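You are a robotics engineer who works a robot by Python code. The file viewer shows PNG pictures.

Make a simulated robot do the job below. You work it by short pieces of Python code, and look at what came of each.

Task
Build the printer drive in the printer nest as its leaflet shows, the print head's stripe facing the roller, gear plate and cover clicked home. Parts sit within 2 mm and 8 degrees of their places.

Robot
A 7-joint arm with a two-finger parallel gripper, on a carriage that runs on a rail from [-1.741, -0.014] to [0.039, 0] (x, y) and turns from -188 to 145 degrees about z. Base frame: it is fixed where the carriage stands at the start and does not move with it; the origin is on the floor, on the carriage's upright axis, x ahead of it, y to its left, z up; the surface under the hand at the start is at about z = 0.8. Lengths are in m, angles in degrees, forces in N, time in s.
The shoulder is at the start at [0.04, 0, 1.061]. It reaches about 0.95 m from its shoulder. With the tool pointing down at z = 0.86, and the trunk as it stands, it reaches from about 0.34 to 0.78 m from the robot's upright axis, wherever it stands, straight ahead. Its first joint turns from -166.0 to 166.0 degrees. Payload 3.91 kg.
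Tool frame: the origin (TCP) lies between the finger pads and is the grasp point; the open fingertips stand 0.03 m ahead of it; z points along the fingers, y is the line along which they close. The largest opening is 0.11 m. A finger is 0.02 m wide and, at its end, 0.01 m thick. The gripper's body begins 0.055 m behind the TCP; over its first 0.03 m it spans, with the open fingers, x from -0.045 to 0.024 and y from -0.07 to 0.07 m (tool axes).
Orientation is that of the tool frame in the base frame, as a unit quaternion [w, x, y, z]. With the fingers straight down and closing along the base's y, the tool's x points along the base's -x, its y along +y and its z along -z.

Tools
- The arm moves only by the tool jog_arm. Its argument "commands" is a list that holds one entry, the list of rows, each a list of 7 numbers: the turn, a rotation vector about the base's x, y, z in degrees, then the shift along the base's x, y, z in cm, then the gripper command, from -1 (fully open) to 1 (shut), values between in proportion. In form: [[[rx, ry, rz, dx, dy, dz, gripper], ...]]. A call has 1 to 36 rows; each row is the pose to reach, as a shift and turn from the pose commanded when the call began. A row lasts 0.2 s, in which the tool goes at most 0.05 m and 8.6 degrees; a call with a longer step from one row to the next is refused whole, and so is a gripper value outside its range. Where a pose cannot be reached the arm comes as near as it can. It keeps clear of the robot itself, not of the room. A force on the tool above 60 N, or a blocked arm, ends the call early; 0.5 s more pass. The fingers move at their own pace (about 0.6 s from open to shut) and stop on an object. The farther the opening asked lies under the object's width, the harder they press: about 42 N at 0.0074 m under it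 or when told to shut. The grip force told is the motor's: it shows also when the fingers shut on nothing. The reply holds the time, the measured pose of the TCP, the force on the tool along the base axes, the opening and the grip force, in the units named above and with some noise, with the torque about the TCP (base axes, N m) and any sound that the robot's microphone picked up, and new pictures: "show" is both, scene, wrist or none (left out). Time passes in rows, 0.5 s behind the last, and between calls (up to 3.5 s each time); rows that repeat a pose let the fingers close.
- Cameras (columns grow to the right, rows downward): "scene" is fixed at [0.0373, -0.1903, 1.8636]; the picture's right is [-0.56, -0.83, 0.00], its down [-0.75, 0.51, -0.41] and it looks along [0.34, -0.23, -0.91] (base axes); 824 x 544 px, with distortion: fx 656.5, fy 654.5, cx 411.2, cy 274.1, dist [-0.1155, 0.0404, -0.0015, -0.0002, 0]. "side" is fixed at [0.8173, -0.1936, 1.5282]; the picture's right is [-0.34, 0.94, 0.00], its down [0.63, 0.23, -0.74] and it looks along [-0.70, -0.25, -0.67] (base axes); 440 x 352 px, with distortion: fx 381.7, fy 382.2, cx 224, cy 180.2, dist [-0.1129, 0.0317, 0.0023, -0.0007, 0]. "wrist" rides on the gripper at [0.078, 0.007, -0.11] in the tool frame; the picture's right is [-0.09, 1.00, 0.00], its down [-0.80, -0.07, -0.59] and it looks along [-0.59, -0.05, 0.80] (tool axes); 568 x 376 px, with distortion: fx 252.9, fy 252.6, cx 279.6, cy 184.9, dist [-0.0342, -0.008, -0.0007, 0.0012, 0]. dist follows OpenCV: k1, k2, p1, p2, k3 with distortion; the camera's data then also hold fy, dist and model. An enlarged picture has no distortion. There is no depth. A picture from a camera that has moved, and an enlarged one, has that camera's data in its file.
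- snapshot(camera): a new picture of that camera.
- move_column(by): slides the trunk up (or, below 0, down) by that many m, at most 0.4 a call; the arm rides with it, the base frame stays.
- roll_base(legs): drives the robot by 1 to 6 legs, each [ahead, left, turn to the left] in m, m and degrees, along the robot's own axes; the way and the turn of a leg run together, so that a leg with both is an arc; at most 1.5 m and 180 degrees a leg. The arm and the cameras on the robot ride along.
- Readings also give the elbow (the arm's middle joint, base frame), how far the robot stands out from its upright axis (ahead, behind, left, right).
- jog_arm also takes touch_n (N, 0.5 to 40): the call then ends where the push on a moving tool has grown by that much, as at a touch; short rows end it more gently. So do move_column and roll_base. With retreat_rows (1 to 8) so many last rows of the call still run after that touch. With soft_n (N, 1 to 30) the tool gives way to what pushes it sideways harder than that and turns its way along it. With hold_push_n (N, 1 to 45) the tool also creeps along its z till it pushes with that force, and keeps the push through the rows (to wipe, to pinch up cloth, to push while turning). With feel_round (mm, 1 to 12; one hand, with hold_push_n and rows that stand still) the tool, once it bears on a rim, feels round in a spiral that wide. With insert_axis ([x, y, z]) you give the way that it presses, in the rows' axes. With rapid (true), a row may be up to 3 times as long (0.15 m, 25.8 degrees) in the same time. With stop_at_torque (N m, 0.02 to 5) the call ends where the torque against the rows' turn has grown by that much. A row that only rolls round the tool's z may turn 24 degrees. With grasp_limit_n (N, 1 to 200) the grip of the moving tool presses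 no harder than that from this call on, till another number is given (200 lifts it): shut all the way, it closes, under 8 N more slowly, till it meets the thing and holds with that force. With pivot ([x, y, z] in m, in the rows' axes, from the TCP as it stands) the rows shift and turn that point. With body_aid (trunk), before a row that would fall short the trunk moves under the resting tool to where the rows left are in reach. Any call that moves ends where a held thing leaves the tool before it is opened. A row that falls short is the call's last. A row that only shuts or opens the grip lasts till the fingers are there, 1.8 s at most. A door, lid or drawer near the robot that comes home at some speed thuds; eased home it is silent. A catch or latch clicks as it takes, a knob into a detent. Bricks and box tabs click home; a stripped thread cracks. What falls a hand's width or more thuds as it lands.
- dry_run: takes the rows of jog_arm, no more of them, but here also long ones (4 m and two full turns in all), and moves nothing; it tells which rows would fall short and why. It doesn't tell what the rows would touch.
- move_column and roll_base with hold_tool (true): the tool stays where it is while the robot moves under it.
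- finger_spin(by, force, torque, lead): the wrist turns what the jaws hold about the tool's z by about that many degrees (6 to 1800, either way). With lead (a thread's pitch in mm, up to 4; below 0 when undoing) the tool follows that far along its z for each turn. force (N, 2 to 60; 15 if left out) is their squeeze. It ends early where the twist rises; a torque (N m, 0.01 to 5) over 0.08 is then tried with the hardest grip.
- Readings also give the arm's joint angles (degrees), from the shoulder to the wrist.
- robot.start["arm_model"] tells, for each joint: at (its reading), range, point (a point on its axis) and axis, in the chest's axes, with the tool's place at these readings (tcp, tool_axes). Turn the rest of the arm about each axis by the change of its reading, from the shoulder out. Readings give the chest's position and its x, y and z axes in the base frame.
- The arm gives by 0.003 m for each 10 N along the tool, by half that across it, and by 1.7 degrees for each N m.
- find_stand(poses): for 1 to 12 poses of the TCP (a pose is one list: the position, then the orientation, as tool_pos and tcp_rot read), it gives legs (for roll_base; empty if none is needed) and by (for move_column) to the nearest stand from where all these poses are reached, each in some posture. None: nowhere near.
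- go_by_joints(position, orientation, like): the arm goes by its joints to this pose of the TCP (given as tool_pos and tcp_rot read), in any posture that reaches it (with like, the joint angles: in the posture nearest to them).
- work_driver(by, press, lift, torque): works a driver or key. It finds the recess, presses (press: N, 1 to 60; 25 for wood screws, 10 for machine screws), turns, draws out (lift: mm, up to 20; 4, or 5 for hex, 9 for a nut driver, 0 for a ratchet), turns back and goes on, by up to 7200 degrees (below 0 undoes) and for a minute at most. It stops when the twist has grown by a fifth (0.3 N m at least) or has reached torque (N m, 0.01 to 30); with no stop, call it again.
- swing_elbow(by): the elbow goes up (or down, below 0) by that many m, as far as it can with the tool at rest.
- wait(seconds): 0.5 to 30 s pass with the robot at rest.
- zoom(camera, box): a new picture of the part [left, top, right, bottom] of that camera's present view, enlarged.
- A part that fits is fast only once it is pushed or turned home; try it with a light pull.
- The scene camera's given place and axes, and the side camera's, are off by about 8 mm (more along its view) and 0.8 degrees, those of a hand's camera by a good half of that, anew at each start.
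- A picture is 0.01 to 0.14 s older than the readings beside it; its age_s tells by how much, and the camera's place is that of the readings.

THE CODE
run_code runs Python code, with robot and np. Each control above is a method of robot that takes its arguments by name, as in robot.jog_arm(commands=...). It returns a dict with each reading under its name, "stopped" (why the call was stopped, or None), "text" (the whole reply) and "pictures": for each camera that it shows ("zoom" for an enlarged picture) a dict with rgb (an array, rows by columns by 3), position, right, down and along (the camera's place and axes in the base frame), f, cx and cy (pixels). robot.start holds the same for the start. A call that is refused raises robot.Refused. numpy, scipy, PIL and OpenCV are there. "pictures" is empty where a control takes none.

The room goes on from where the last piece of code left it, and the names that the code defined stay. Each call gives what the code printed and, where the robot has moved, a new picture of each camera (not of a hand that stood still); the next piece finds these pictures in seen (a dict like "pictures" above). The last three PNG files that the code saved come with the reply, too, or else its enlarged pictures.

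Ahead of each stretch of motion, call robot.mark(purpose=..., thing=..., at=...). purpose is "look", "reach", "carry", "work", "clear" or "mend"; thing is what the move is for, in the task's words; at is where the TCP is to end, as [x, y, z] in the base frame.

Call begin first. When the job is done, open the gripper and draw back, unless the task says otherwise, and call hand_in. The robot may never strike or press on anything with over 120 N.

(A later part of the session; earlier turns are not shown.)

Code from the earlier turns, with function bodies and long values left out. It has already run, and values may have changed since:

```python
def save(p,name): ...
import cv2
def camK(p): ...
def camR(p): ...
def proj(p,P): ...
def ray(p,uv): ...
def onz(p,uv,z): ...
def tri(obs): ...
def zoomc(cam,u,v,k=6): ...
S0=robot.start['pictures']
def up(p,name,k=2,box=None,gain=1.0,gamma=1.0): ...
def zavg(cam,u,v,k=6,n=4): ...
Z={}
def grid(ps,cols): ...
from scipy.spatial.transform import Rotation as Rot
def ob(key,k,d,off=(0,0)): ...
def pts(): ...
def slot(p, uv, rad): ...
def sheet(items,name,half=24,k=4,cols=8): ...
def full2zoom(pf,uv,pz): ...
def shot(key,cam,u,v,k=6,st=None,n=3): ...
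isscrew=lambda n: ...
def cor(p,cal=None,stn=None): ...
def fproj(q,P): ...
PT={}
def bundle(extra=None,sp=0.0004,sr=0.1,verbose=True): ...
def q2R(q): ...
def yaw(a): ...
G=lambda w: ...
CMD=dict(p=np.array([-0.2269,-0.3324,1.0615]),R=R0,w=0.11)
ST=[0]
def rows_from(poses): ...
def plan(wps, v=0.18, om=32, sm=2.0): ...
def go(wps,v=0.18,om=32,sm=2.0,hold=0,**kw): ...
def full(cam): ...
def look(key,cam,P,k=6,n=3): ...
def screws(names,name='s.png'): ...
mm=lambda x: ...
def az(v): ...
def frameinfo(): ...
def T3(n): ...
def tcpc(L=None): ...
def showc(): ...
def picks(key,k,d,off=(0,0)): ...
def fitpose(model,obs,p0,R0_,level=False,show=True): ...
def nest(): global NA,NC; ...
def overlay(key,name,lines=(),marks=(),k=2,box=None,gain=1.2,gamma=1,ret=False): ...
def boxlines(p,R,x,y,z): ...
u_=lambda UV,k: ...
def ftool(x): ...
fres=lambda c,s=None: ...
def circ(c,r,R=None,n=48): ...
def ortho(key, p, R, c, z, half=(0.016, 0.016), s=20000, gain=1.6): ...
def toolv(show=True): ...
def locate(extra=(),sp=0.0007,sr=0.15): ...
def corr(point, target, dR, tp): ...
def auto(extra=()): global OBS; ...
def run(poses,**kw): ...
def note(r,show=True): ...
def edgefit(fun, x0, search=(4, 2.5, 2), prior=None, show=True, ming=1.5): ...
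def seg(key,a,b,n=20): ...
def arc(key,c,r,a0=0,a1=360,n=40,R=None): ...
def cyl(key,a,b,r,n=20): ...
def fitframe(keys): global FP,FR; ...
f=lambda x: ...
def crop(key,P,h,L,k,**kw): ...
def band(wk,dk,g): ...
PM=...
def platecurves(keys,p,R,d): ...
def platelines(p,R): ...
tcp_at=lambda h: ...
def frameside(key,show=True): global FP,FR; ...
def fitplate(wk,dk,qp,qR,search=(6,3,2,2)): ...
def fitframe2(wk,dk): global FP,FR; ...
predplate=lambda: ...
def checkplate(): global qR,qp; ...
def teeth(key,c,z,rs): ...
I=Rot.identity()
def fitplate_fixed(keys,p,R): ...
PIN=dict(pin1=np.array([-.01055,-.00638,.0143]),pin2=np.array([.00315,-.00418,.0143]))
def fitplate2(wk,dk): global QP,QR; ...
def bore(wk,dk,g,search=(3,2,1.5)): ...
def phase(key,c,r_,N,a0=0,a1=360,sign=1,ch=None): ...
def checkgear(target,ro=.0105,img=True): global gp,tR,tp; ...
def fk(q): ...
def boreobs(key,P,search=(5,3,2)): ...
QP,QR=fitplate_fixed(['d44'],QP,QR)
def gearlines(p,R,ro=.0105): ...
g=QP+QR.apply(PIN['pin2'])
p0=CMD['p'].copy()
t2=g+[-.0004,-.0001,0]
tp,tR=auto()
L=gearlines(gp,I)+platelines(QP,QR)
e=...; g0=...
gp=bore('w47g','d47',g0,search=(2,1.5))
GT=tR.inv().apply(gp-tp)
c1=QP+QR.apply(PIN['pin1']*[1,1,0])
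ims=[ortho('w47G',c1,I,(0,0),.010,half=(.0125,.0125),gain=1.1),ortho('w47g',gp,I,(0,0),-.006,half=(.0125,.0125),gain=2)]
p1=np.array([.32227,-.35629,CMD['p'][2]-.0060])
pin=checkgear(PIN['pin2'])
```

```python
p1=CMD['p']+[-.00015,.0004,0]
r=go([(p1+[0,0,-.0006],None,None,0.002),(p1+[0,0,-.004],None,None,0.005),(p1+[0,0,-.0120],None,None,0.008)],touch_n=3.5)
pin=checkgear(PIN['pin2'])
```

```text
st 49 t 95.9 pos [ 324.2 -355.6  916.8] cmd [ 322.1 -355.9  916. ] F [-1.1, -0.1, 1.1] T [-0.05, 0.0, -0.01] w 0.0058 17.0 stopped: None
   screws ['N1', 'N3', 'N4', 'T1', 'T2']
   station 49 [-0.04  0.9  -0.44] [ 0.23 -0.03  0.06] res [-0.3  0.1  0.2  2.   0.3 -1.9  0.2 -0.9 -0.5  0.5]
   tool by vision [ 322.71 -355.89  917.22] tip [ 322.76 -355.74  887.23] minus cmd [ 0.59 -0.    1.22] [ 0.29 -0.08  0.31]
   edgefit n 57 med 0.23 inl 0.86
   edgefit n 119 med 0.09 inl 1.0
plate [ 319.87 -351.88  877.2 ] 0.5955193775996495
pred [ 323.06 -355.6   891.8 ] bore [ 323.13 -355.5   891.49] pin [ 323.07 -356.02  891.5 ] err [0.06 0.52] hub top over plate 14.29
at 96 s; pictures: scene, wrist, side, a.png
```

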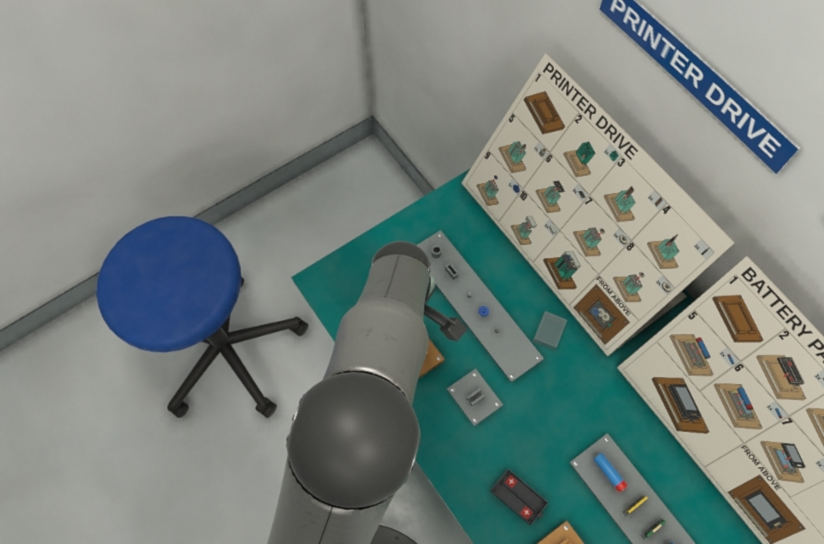

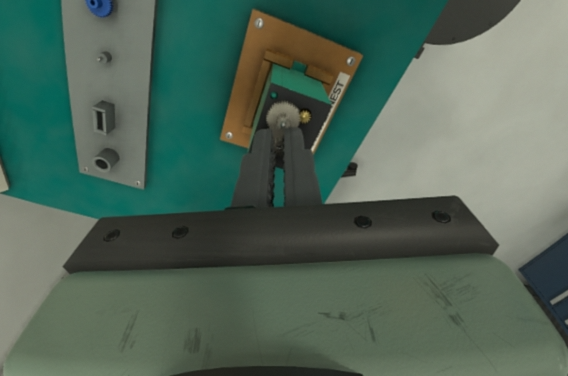

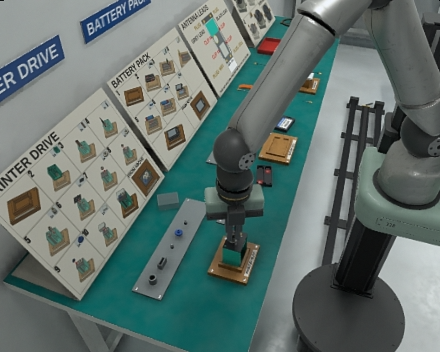

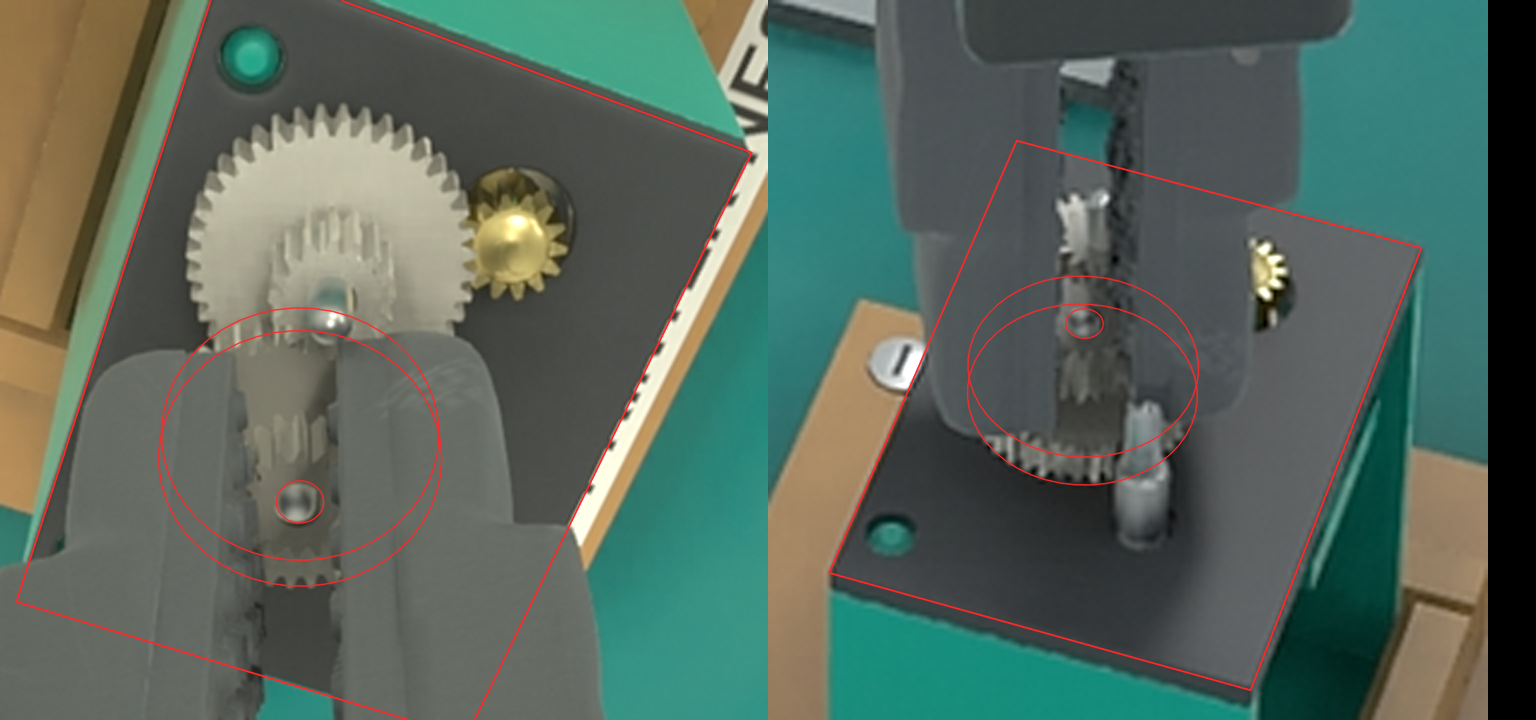

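```python
p0=CMD['p'].copy();R=CMD['R']
robot.mark(purpose='clear',thing='second white gear',at=[p0[0],p0[1],0.94])
r=run([(p0,R,0.014)])
gC=PT['gBlue'].copy()
robot.mark(purpose='reach',thing='blue gear',at=[gC[0],gC[1],gC[2]+.0257])
tg=gC+[-.0006,.0003,.032]
r=go([((p0[0],p0[1],0.942),None,0.015,0.05),((tg[0]+.012,tg[1]+.075,0.93),None,0.016),((tg[0]+.002,tg[1]+.01,0.890),None,0.016),(tg+[0,0,.012],None,None,0.1),(tg,None,None,0.05)]);tp,tR=auto()
k='w%dg'%ST[0];look(k,'wrist',gC,6);look('d51','side',QP);look('s51','scene',QP);look('d51g','side',gC)
L=[circ(gC,.0017),circ(gC-[0,0,.006],.0095)]
up(grid([crop(k,gC,(150,150),L,2,marks=[tp+tR.apply([0,0,.0325])]),crop('d51',QP,75,[],4),crop('s51',QP,150,[],2)],3),'a.png',1)
```

```text
st 50 t 96.9 pos [ 324.2 -355.5  916.8] cmd [ 322.1 -355.9  916. ] F [0.7, 0.4, 0.1] T [0.05, 0.03, -0.02] w 0.0138 0.1 stopped: None
    {'mean force': [-0.04, -0.29, 0.26]}
st 51 t 99.6 pos [ 298.  -504.6  856.6] cmd [ 295.7 -502.2  855.2] F [0.4, -0.3, 0.8] T [0.01, -0.02, 0.01] w 0.0138 0.1 stopped: None
   screws ['N4', 'P1']
   station 51 [-0.49  1.37  0.6 ] [0.25 0.05 0.16] res [ 0.1 -0.1  0.   0.1]
   tool by vision [ 296.51 -503.31  856.08] tip [ 296.51 -503.15  826.08] minus cmd [ 0.78 -1.12  0.86] [ 0.3  -0.01 -0.09]
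at 100 s; pictures: scene, wrist, side, a.png
```

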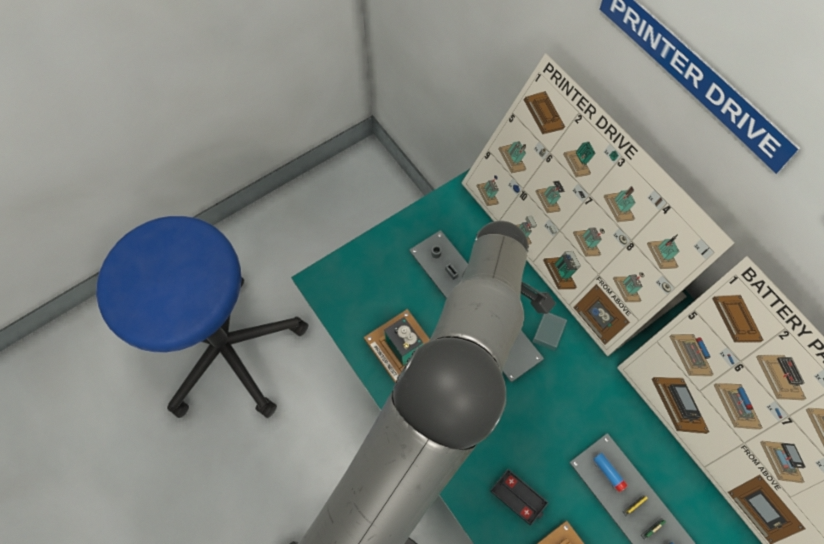

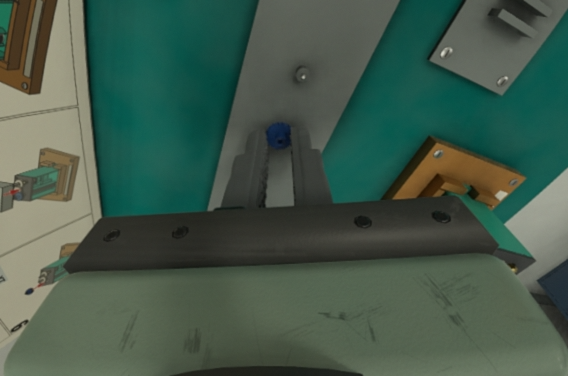

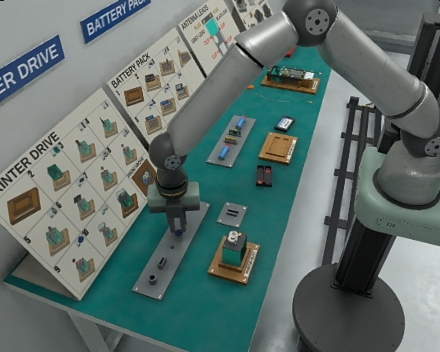

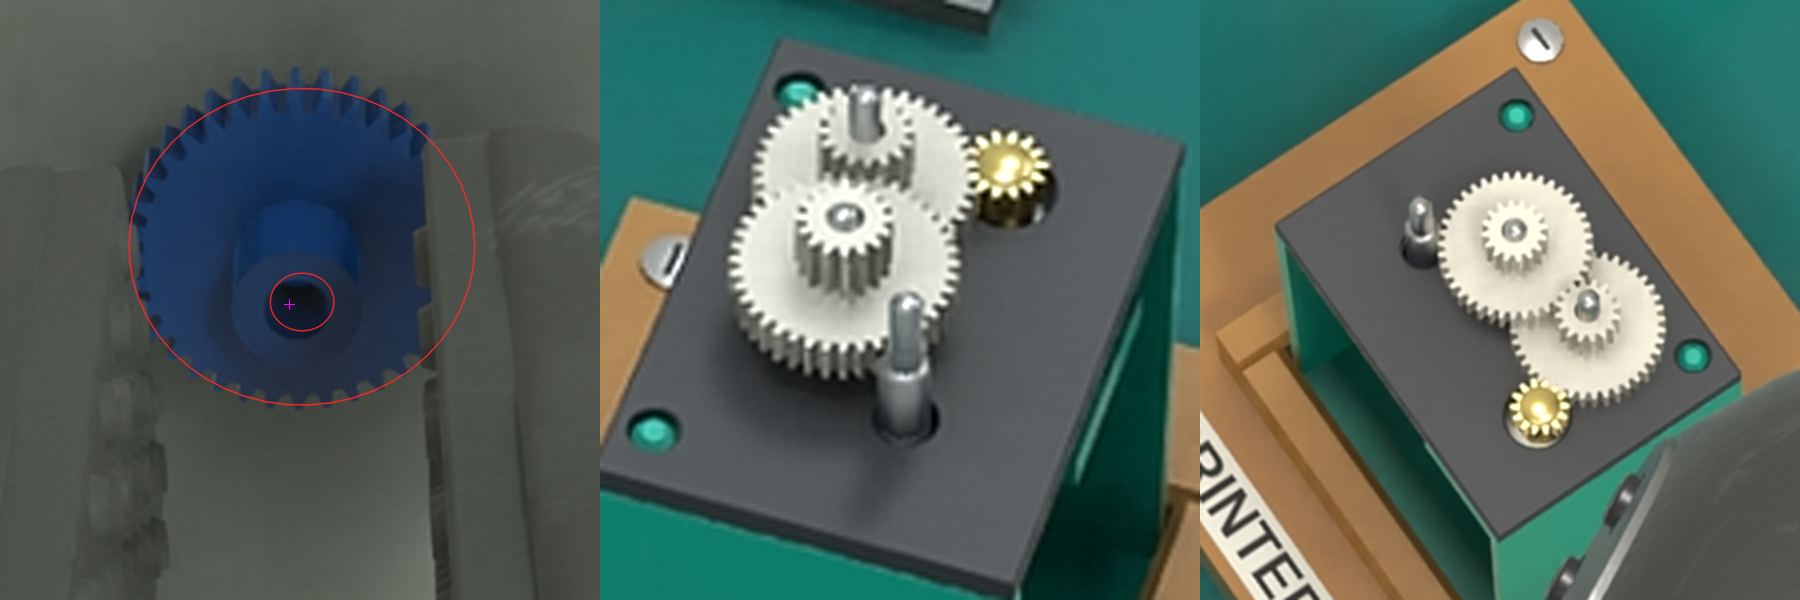

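```python
QP,QR=fitplate_fixed(['d51','s51'],np.r_[QP[:2],.8772],QR)
g=QP+QR.apply(PM['phR'])
y=edgefit(lambda y:sum([cyl(k,[y[0],y[1],QP[2]+.0105],[y[0],y[1],QP[2]+.017],y[2],12)+cyl(k,[y[0],y[1],QP[2]+.003],[y[0],y[1],QP[2]+.008],y[3],10) for k in('d51','s51')],[]),[g[0],g[1]-.0002,.0015,.0025],search=(2,1.5));print('roller',mm(g),mm(y))
qd,qs=cor(Z['d51']),cor(Z['s51']);Q0=np.array([.31987,-.35188,.8772])
X,e=tri([(qd,fproj(qd,Q0)[0].astype(int)-75+u_((306,306),4)),(qs,fproj(qs,Q0)[0].astype(int)-150+u_((220,208),2))]);print('tip',mm(X),mm(e),mm(QR.inv().apply(X-QP)))
c2=QP+QR.apply(PIN['pin2']*[1,1,0])
rng=np.arange(-.0005,.00051,.0001)
print('hub2',max((phase('s51',c2+[dx,dy,.0144],.0040,16,45,225)[::-1]+(dx,dy) for dx in rng for dy in rng)))
print('wheel2',max((phase('s51',c2+[dx,dy,.0084],.0100,40)[::-1]+(dx,dy) for dx in rng for dy in rng)))
tp,tR=locate([(gC,'w51g',fproj(cor(Z['w51g']),gC)[0].astype(int)-150+u_((297,310),2),.5)])
tip=tp+tR.apply([0,0,.03]);d=gC-[0,0,.0044]-tip;print(mm(d))
r=go([(CMD['p']+d*[.7,.7,1],None,0.014,0.02)],touch_n=4);tp,tR=auto()
look('w52g','wrist',gC,6);up(crop('w52g',gC,(150,150),L,2,marks=[tp+tR.apply([0,0,.0256])],gain=1.8),'a.png',1)
```

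```text
edgefit n 124 med 0.11 inl 0.98
plate [ 319.94 -352.75  877.34] 0.5230500134661153
   edgefit n 75 med 0.22 inl 0.79
roller [ 332.39 -347.49  877.34] [ 332.46 -347.62    1.57    2.38]
tip [ 332.39 -347.61  893.44] [0.09 0.09] [12.5   5.03 16.1 ]
hub2 (np.float64(23.176114633857424), np.float64(-4.880831886042946), np.float64(0.0), np.float64(0.00039999999999999996))
wheel2 (np.float64(27.47266490760836), np.float64(0.12689160408485628), np.float64(0.0), np.float64(0.0005))
   station 51 [-0.59  1.15 -0.35] [0.45 0.06 0.1 ] res [ 0.2 -0.1 -0.1  0.2  0.  -0.3]
   tool by vision [ 296.4 -503.2  855.2] tip [ 296.4  -502.94  825.2 ] minus cmd [ 0.68 -1.   -0.02] [ 0.51  0.01 -0.15]
[-0.08  0.44 -6.38]
st 52 t 100.7 pos [ 297.3 -502.4  848.5] cmd [ 295.7 -501.9  848.8] F [0.4, -0.2, -0.6] T [0.02, -0.04, -0.02] w 0.0138 0.1 stopped: None
   screws ['N4', 'P1']
   station 52 [ 1.18 -0.18 -0.03] [ 0.05 -0.2   0.16] res [ 0.1 -0.  -0.1  0.1]
   tool by vision [ 296.58 -503.23  849.71] tip [ 296.64 -503.14  819.71] minus cmd [ 0.91 -1.34  0.86] [ 0.16 -0.11 -0.08]
at 101 s; pictures: scene, wrist, side, a.png
```

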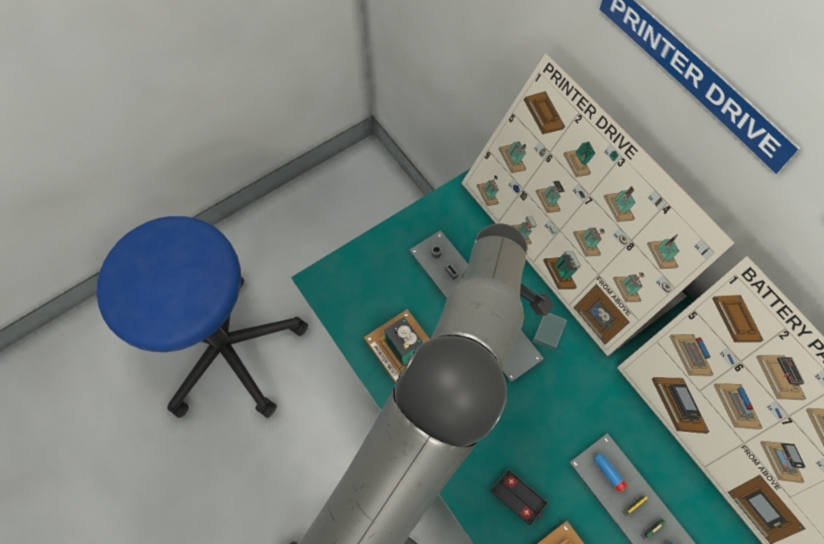

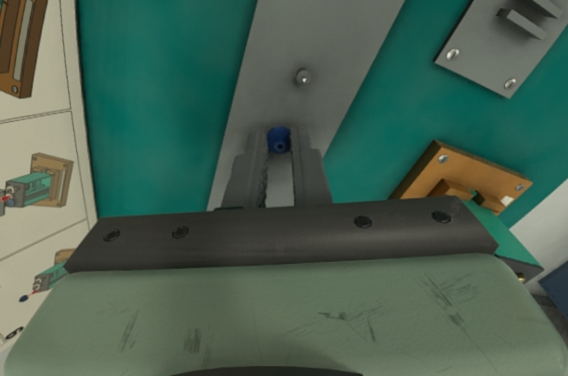

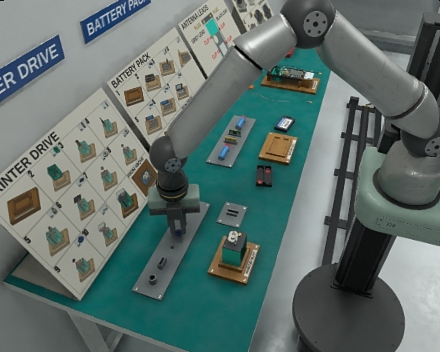

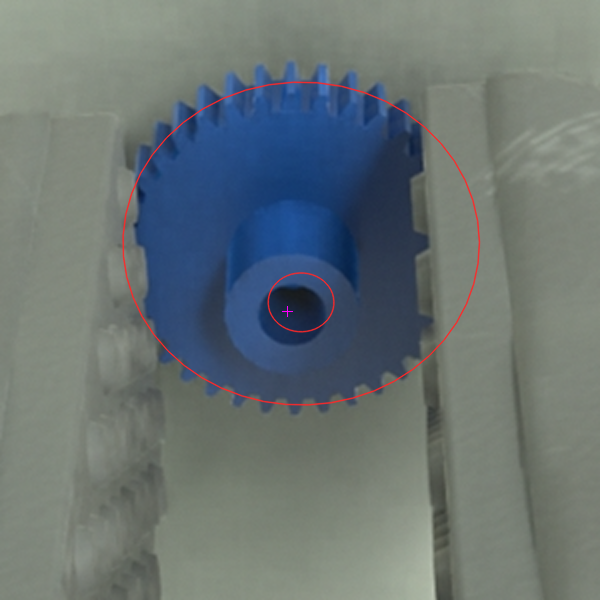

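```python
r=run([(CMD['p'],CMD['R'],0.0)],grasp_limit_n=15)
assert .0045<r['width']<.007
PIN['roll']=np.array([.01253,.00503,.0161]);g=QP+QR.apply(PIN['roll'])
robot.mark(purpose='carry',thing='blue gear',at=[g[0],g[1],0.921])
p0=CMD['p'].copy();t2=g+[-.0007,.0002,0]
r=go([(p0+[0,0,.012],None,None,0.04),(p0+[0,0.004,.045],None,None,0.1),((t2[0]-.012,t2[1]-.07,0.943),None,None),((t2[0],t2[1],0.948),yaw(26),None),((t2[0],t2[1],0.9318),None,None,0.035)],v=0.15);tp,tR=auto()
gp=tp+tR.apply([0,0,.0255])
look('w54g','wrist',gp-[0,0,.012],5);look('d54','side',gp-[0,0,.02])
L=gearlines(gp,I,.0095)+platelines(QP,QR)
up(grid([overlay('w54g','',L,k=2.4,gamma=.7,box=[110,0,480,376],ret=True),crop('d54',gp-[0,0,.018],75,L,6,gamma=.7)],2),'a.png',1)
```

```text
st 53 t 101.9 pos [ 297.2 -503.9  849.5] cmd [ 295.7 -501.9  848.8] F [-0.5, -0.5, -0.9] T [-0.01, 0.0, -0.04] w 0.006 17.7 stopped: None
    {'mean force': [-0.28, -0.79, 0.09]}
st 54 t 105.0 pos [ 335.3 -347.4  932.6] cmd [ 331.7 -347.4  931.8] F [0.4, 0.8, 0.7] T [0.02, 0.03, -0.02] w 0.006 18.0 stopped: None
   screws ['N1', 'N4', 'T1', 'T2']
   station 54 [-0.14  0.29  0.32] [ 0.2  -0.07  0.09] res [ 0.4  0.6 -0.2 -0.4  0.  -1.1 -0.1  0.9]
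   tool by vision [ 332.63 -348.02  932.73] tip [ 332.68 -347.94  902.73] minus cmd [ 0.91 -0.61  0.93] [ 0.15 -0.09 -0.03]
at 105 s; pictures: scene, wrist, side, a.png
```

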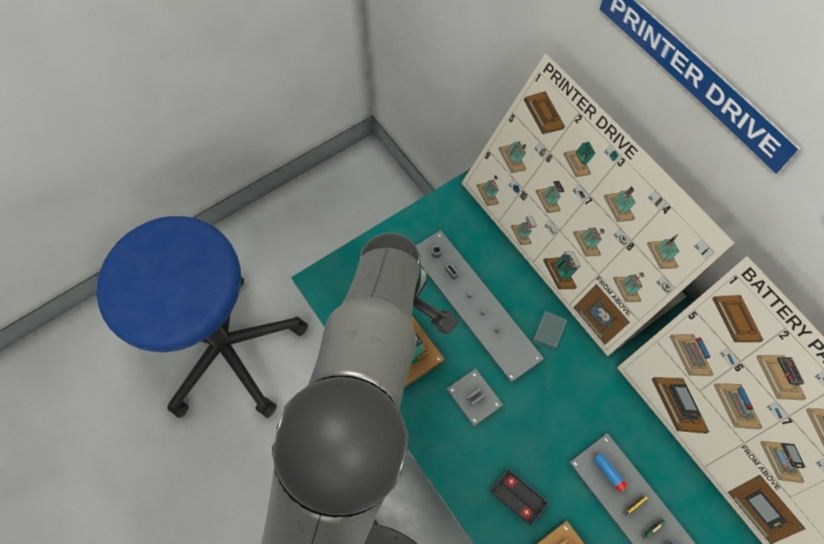

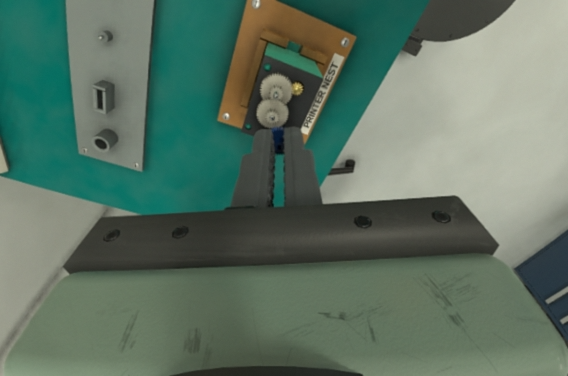

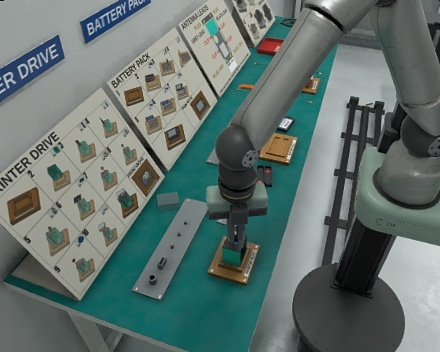

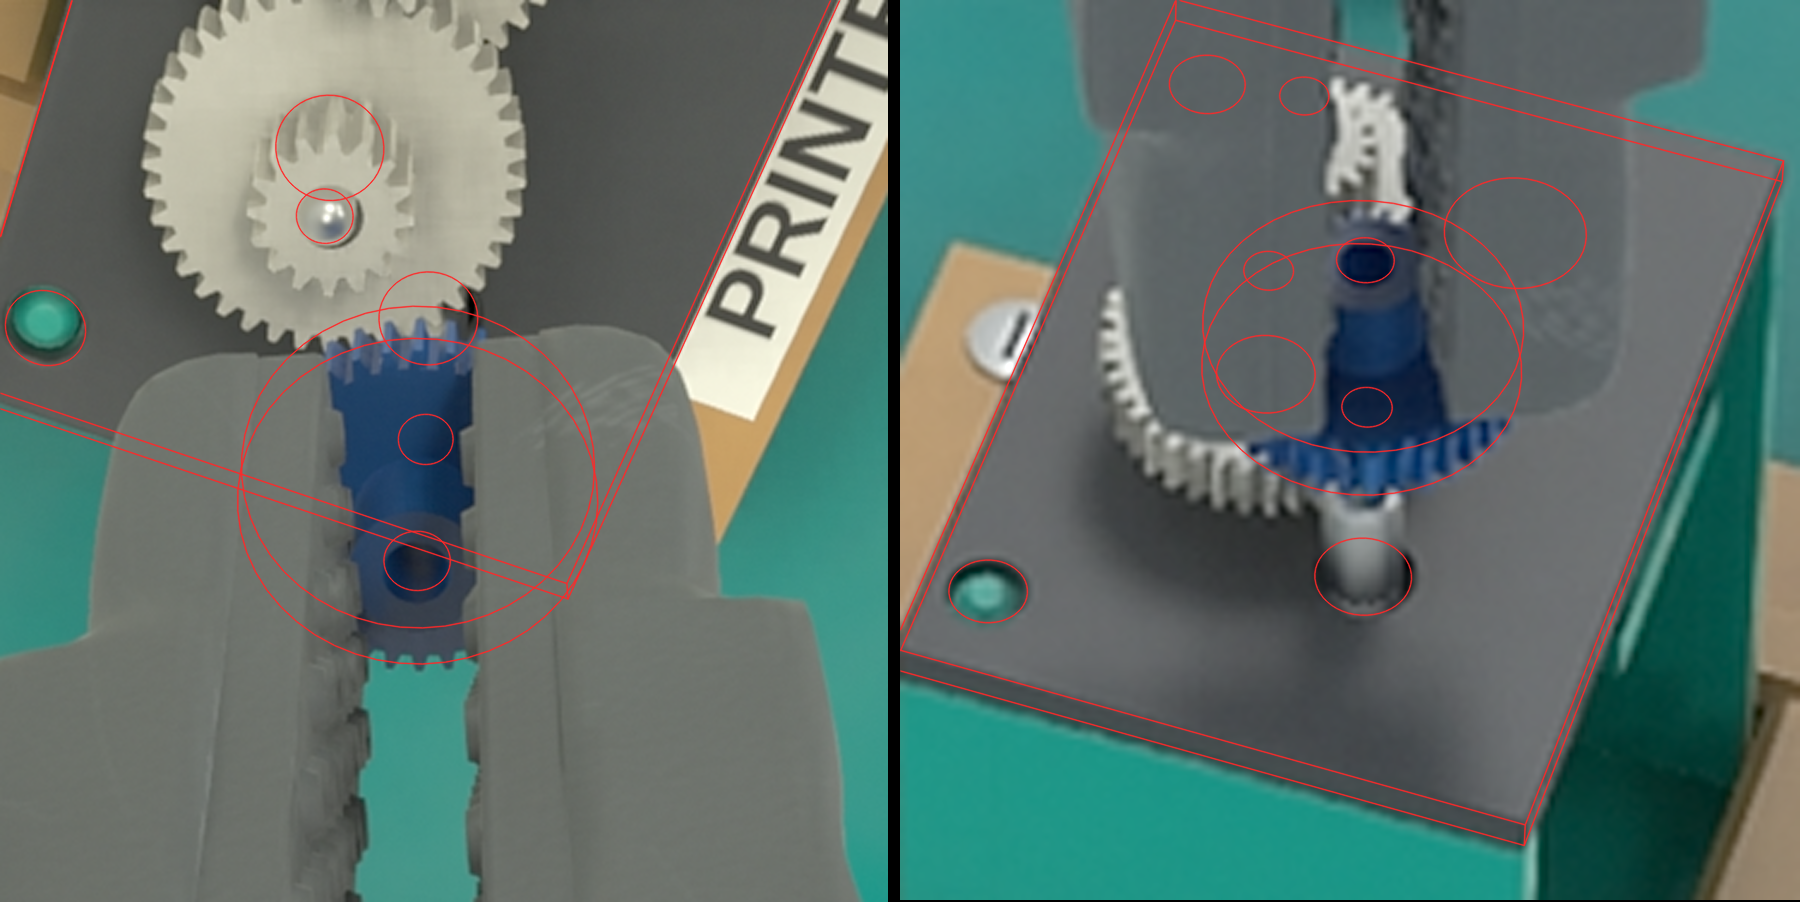

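```python
look('w54G','wrist',QP+[-.008,0,.004],3.3);look('d54G','side',QP+[0,0,.005])
g0,e=tri([(cor(Z['w54g']),u_((418,572),2.4)+[110,0]),(cor(Z['d54']),fproj(cor(Z['d54']),gp-[0,0,.018])[0].astype(int)-75+u_((465,261),6))]);print(mm(g0),mm(e))
gp=bore('w54g','d54',g0,search=(2,1.5));GT=tR.inv().apply(gp-tp);print('bore',mm(gp),'in tool',mm(GT))
fitplate2('w54G','d54G');pin=QP+QR.apply(PIN['roll']);print('pin',mm(pin))
print('held wheel',phase('w54g',gp-[0,0,.006],.0092,36,12,42,ch=[0,-1,1]),phase('w54g',gp-[0,0,.0098],.0092,36,185,215,ch=[-1,0,1]))
im=ortho('w54g',gp,I,(0,0),-.006,half=(.0125,.0125),gain=2);cv2.circle(im,(250,250),190,(255,0,0));up(im,'b.png',1)
```

```text
[ 333.07 -347.77  907.64] [0.05 0.05]
   edgefit n 68 med 0.19 inl 1.0
bore [ 333.18 -347.8   907.52] in tool [-0.53 -0.08 25.21]
   edgefit n 128 med 0.27 inl 0.99
plate [ 319.85 -352.87  877.11] 0.6573756497508944
pin [ 332.32 -347.69  893.21]
held wheel (np.float64(1.8368206957098296), np.float64(2.462800769705726)) (np.float64(-0.3101869271485744), np.float64(13.868522095708952))
at 105 s; pictures: b.png
```

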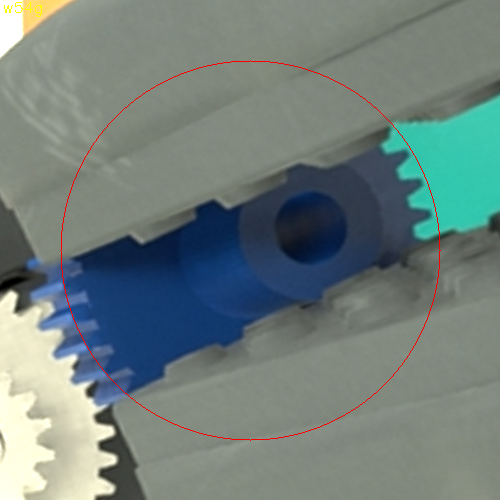

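```python
p1=CMD['p']+[-.00072,-.00005,0]
r=go([(p1+[0,0,-.0013],yaw(26.7),None,0.003),(p1+[0,0,-.005],None,None,0.005),(p1+[0,0,-.0102],None,None,0.007)],touch_n=3.5)
pin=checkgear(PIN['roll'],.0095)
```

```text
st 55 t 107.6 pos [ 333.1 -347.9  922.9] cmd [ 331.  -347.5  921.6] F [-0.1, 0.0, -0.3] T [-0.04, -0.03, -0.01] w 0.006 18.1 stopped: None
   screws ['N1', 'N4', 'T1', 'T2']
   station 55 [-0.29  0.44  0.76] [ 0.25 -0.02  0.11] res [ 0.3  0.7 -0.1 -0.4  0.3 -0.5 -0.4  0.2]
   tool by vision [ 331.71 -347.98  922.83] tip [ 331.77 -347.89  892.83] minus cmd [ 0.7  -0.53  1.23] [ 0.19 -0.13 -0.24]
   edgefit n 64 med 0.21 inl 0.84
   edgefit n 119 med 0.24 inl 0.86
plate [ 319.85 -352.99  876.95] 0.822123240246334
pred [ 332.27 -347.74  897.62] bore [ 332.25 -347.74  897.59] pin [ 332.3  -347.78  893.05] err [-0.05  0.04] hub top over plate 20.65
at 108 s; pictures: scene, wrist, side, a.png
```

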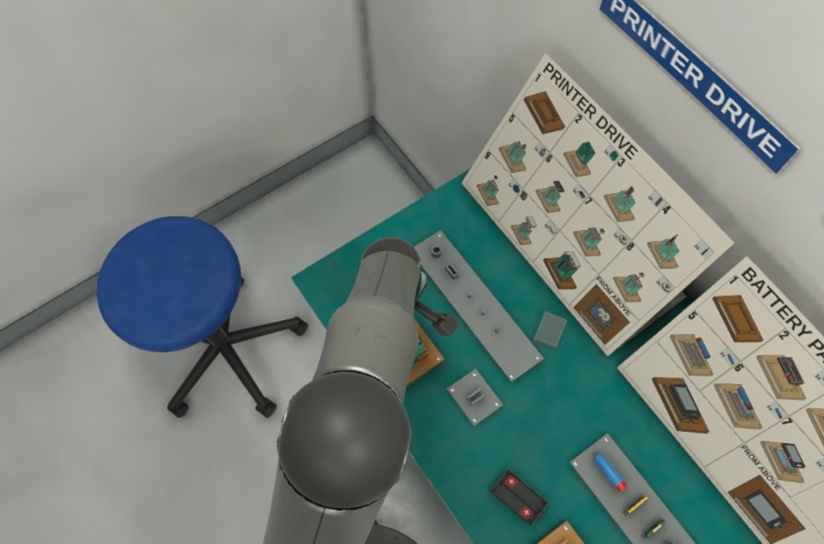

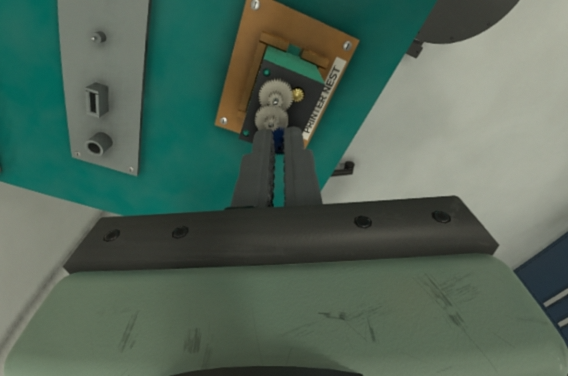

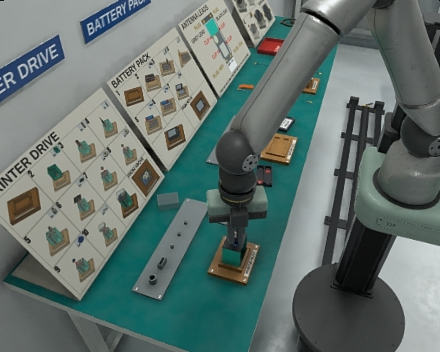

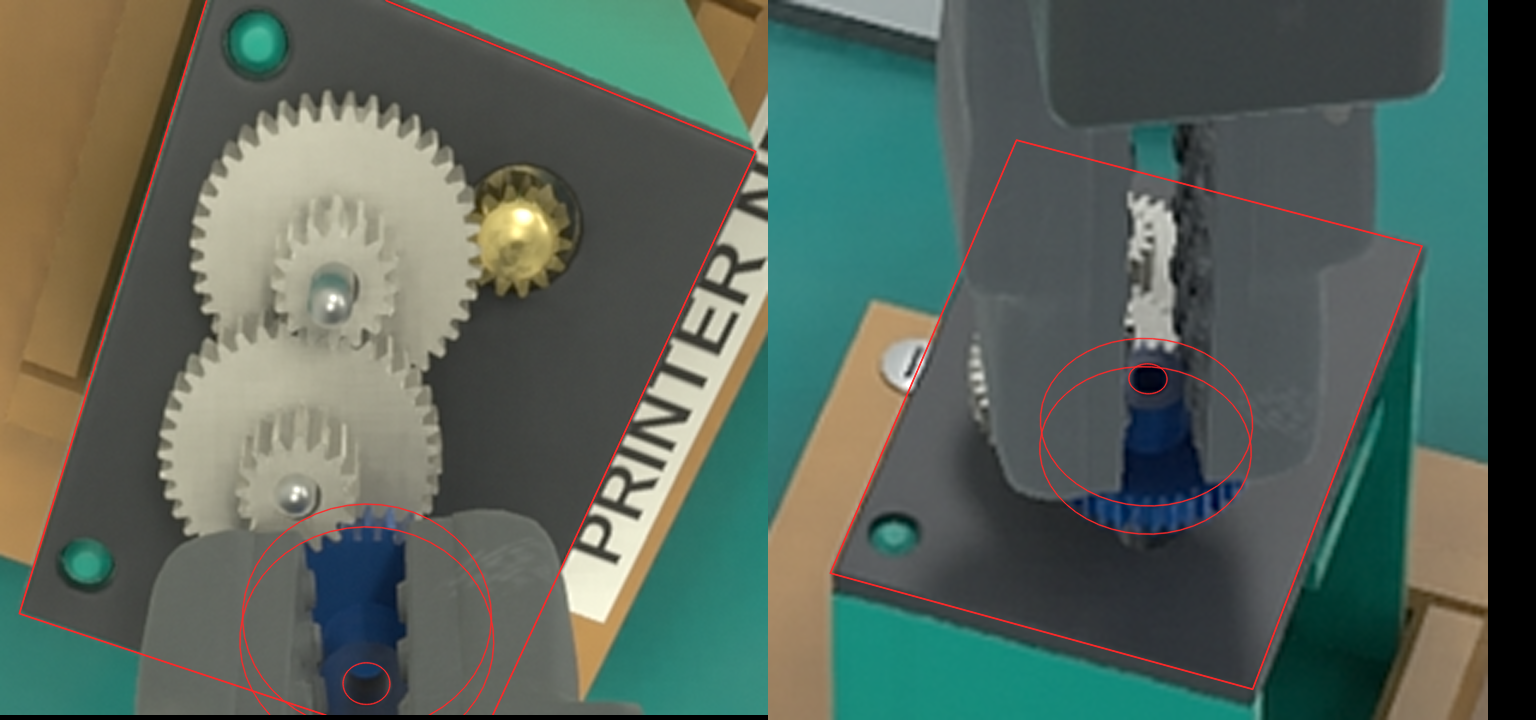

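```python
p0=CMD['p'].copy();R=CMD['R']
robot.mark(purpose='clear',thing='blue gear',at=[p0[0],p0[1],0.945])
r=run([(p0,R,0.014)])
cc=np.mean([PT[n] for n in('c1','c2','c3','c4')],0);ca=az(PT['c1']+PT['c2']-PT['c3']-PT['c4']);print(mm(cc),ca)
robot.mark(purpose='reach',thing='cover',at=[cc[0],cc[1],cc[2]+.018])
tg=cc+[-.0006,.0006,.040]
r=go([((p0[0],p0[1],0.946),None,0.016,0.06),((p0[0]-.04,p0[1]-.075,0.94),None,0.04),((tg[0]+.006,tg[1]+.012,0.895),yaw(ca+90),0.070),(tg+[0,0,.012],None,None,0.1),(tg,None,None,0.05)]);tp,tR=auto()
look('w57c','wrist',cc-[0,0,.01],3.5);look('d57','side',QP);look('s57','scene',QP)
up(Z['w57c'],'b.png',2.4,gain=1.5)
up(grid([crop('d57',QP,85,[],4.5),crop('s57',QP,150,[],2.55)],2),'a.png',1)
```

```text
st 56 t 108.6 pos [ 333.4 -347.4  923. ] cmd [ 331.  -347.5  921.6] F [0.5, 0.4, -0.4] T [0.0, -0.03, 0.03] w 0.0143 0.0 stopped: None
    {'mean force': [0.06, -0.14, 0.01]}
[ 203.68 -576.29  819.75] -59.07628303988797
st 57 t 111.7 pos [ 205.9 -576.6  860. ] cmd [ 203.1 -575.7  859.8] F [-0.1, 0.0, 0.3] T [0.02, 0.01, 0.01] w 0.0702 0.0 stopped: None
   screws ['T4', 'P4']
   station 57 [-0.89  0.6   0.32] [ 0.23  0.11 -0.06] res [ 0.1 -0.2 -0.   0.2]
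   tool by vision [ 204.12 -577.21  859.98] tip [ 203.9  -577.08  829.98] minus cmd [ 1.03 -1.52  0.23] [0.25 0.42 0.04]
at 112 s; pictures: scene, wrist, side, b.png, a.png
```

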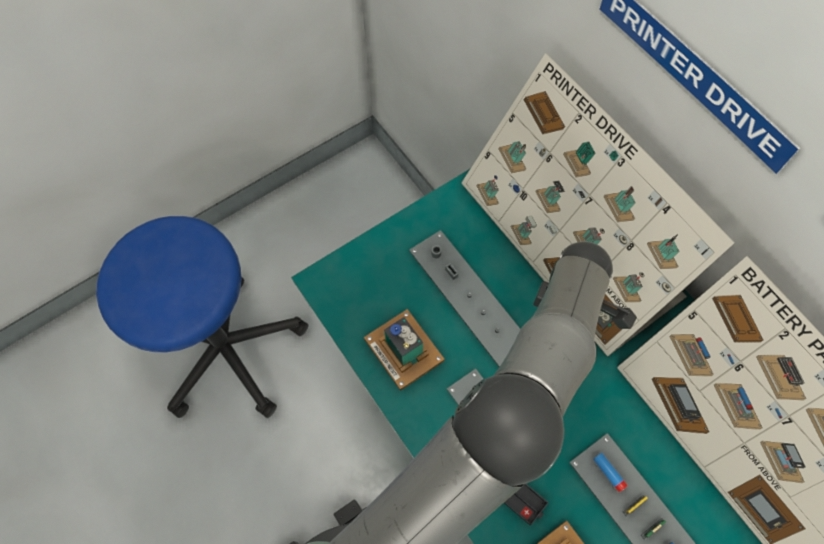

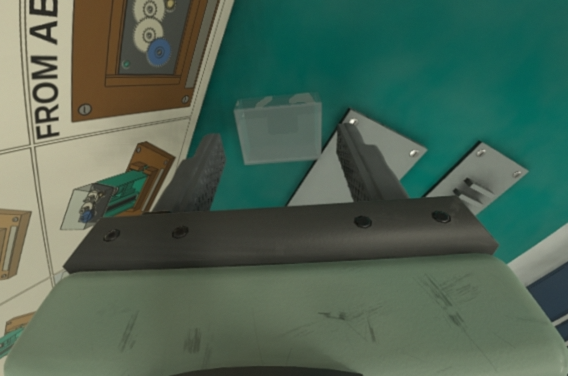

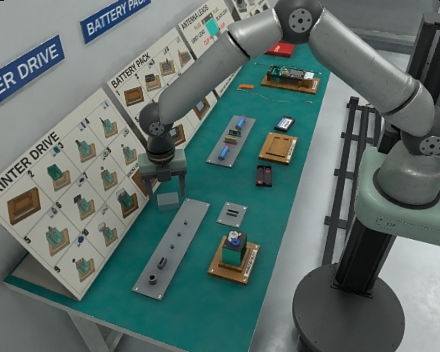

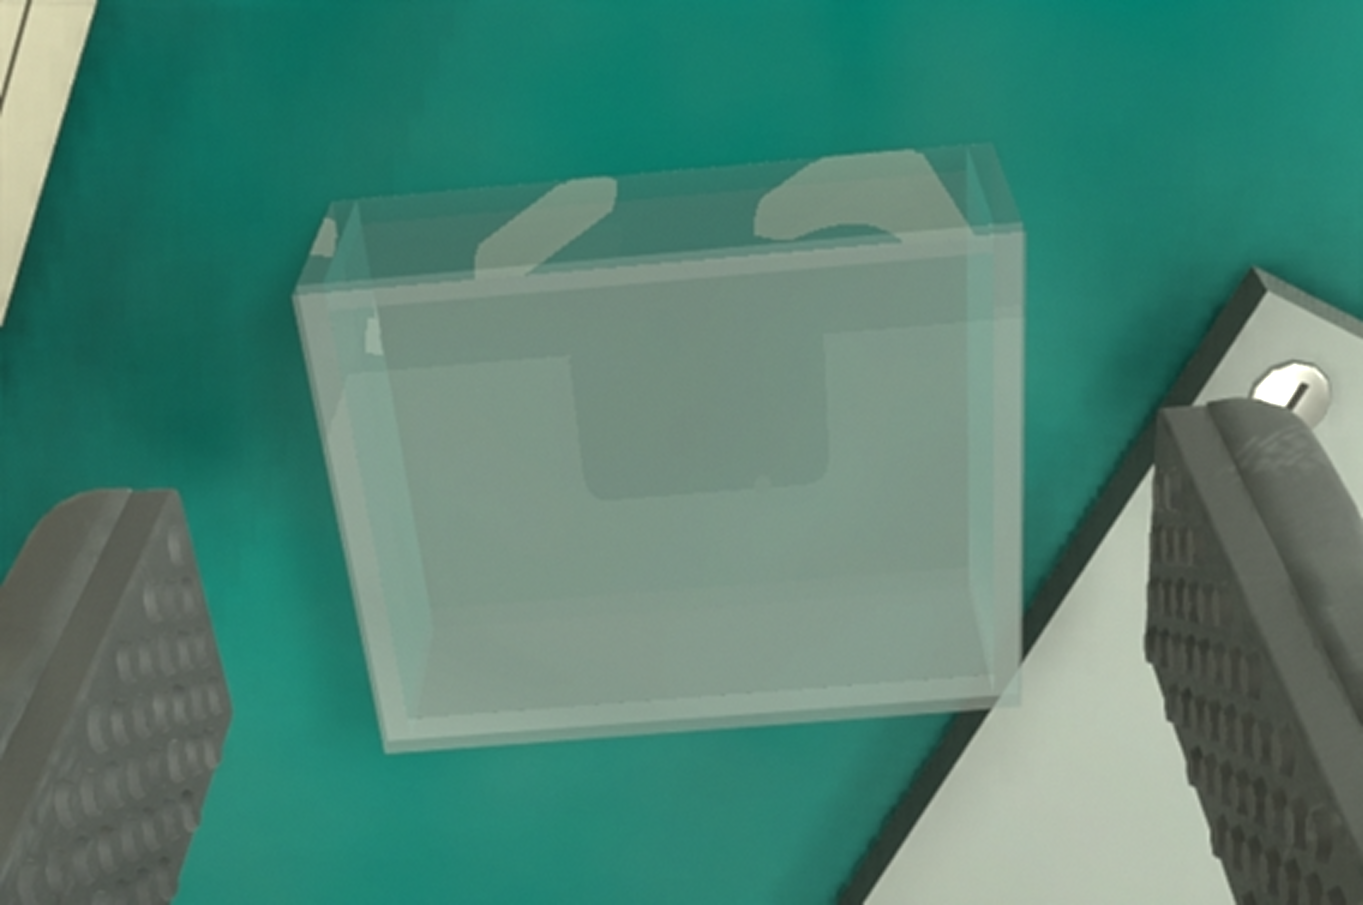

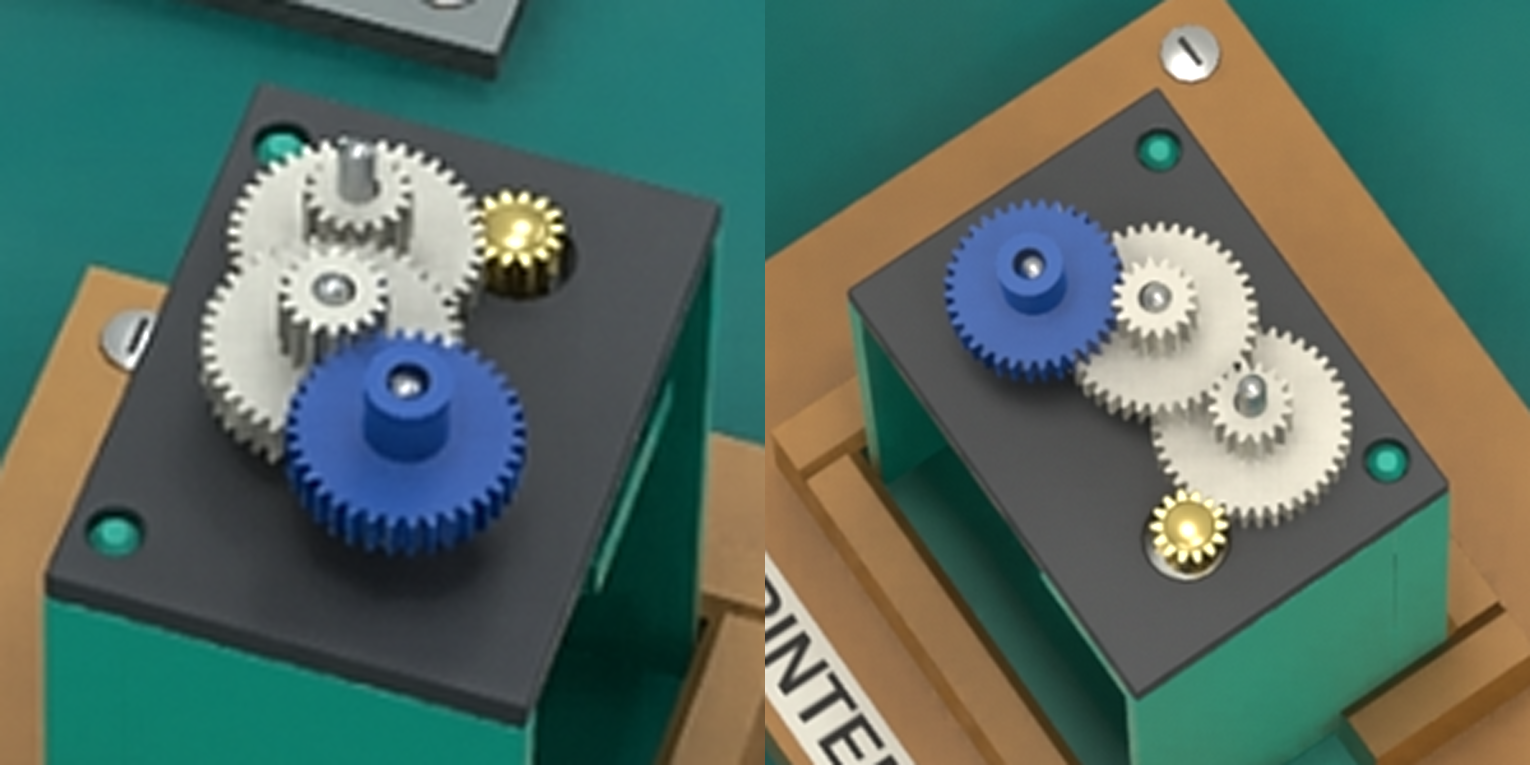

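```python
qd,qs=cor(Z['d57']),cor(Z['s57']);od=fproj(qd,QP)[0].astype(int)-85;os_=fproj(qs,QP)[0].astype(int)-150
QP,QR=fitplate_fixed(['d57','s57'],np.r_[QP[:2],.8772],QR)
for n,a,b in(('blue bore',(407,380),(1031,265)),('gear2 bore',(334,290),(1155,297))):
    X,e=tri([(qd,od+u_(a,4.5)),(qs,os_+u_((b[0]-765,b[1]),2.55))]);print(n,mm(QR.inv().apply(X-QP)),mm(e))
sc=cor({**S0['scene'],'cam':'scene'});sd=cor({**S0['side'],'cam':'side'})
print('leaflet',mm(tri([(sc,(608,356)),(sd,(165,175))])[0]),mm(tri([(sc,(734,243)),(sd,(100,88))])[0]))
ex=[(PT[n],k,uv,1.0) for n,k,uv in picks('w57c',2.4,dict(c1=(386,753),c2=(292,296),c3=(1025,232),c4=(1022,705)))]
tp,tR=locate(ex)
q=cor(Z['w57c'])
for n,UV in(('c2',(330,201)),('c3',(993,142))):
    d=ray(q,u_(UV,2.4));t=((PT[n]-q['position'])[:2]@d[:2])/(d[:2]@d[:2]);print('bottom z',mm(q['position']+t*d),mm(PT[n]))
print(mm([np.linalg.norm(PT[a]-PT[b]) for a,b in(('c1','c2'),('c3','c4'),('c2','c3'),('c1','c4'))]))
CR0=Rot.from_euler('z',ca,degrees=True)
up(grid([crop(k,cc-[0,0,.01],h,boxlines(cc,CR0,(-.0272,.0272),(-.0201,.0201),(0,-.0205)),300/h,gain=1.6) for k,h in(('s_gears',140),('d_gears',75))],2),'a.png',1)
```

```text
edgefit n 124 med 0.14 inl 1.0
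plate [ 319.89 -352.76  877.2 ] 0.5519722310622498
blue bore [12.72  5.31 17.67] [0.1 0.1]
gear2 bore [ 3.41 -3.75 14.36] [0.02 0.02]
leaflet [ 111.18 -630.65  808.62] [ 114.49 -786.21 1060.84]
   station 57 [-0.9   0.59 -0.22] [ 0.32  0.1  -0.07] res [-0.6  0.7  0.3 -0.3  0.1 -0.5  0.1 -1.   1.1 -0.3  0.7 -0.2]
   tool by vision [ 204.14 -577.04  859.51] tip [ 203.92 -576.86  829.51] minus cmd [ 1.05 -1.35 -0.24] [0.34 0.41 0.03]
bottom z [ 200.42 -610.09  798.05] [ 200.42 -610.09  819.7 ]
bottom z [ 172.35 -563.19  798.1 ] [ 172.51 -563.31  819.88]
[40.34 40.14 54.47 54.43]
at 112 s; pictures: a.png
```

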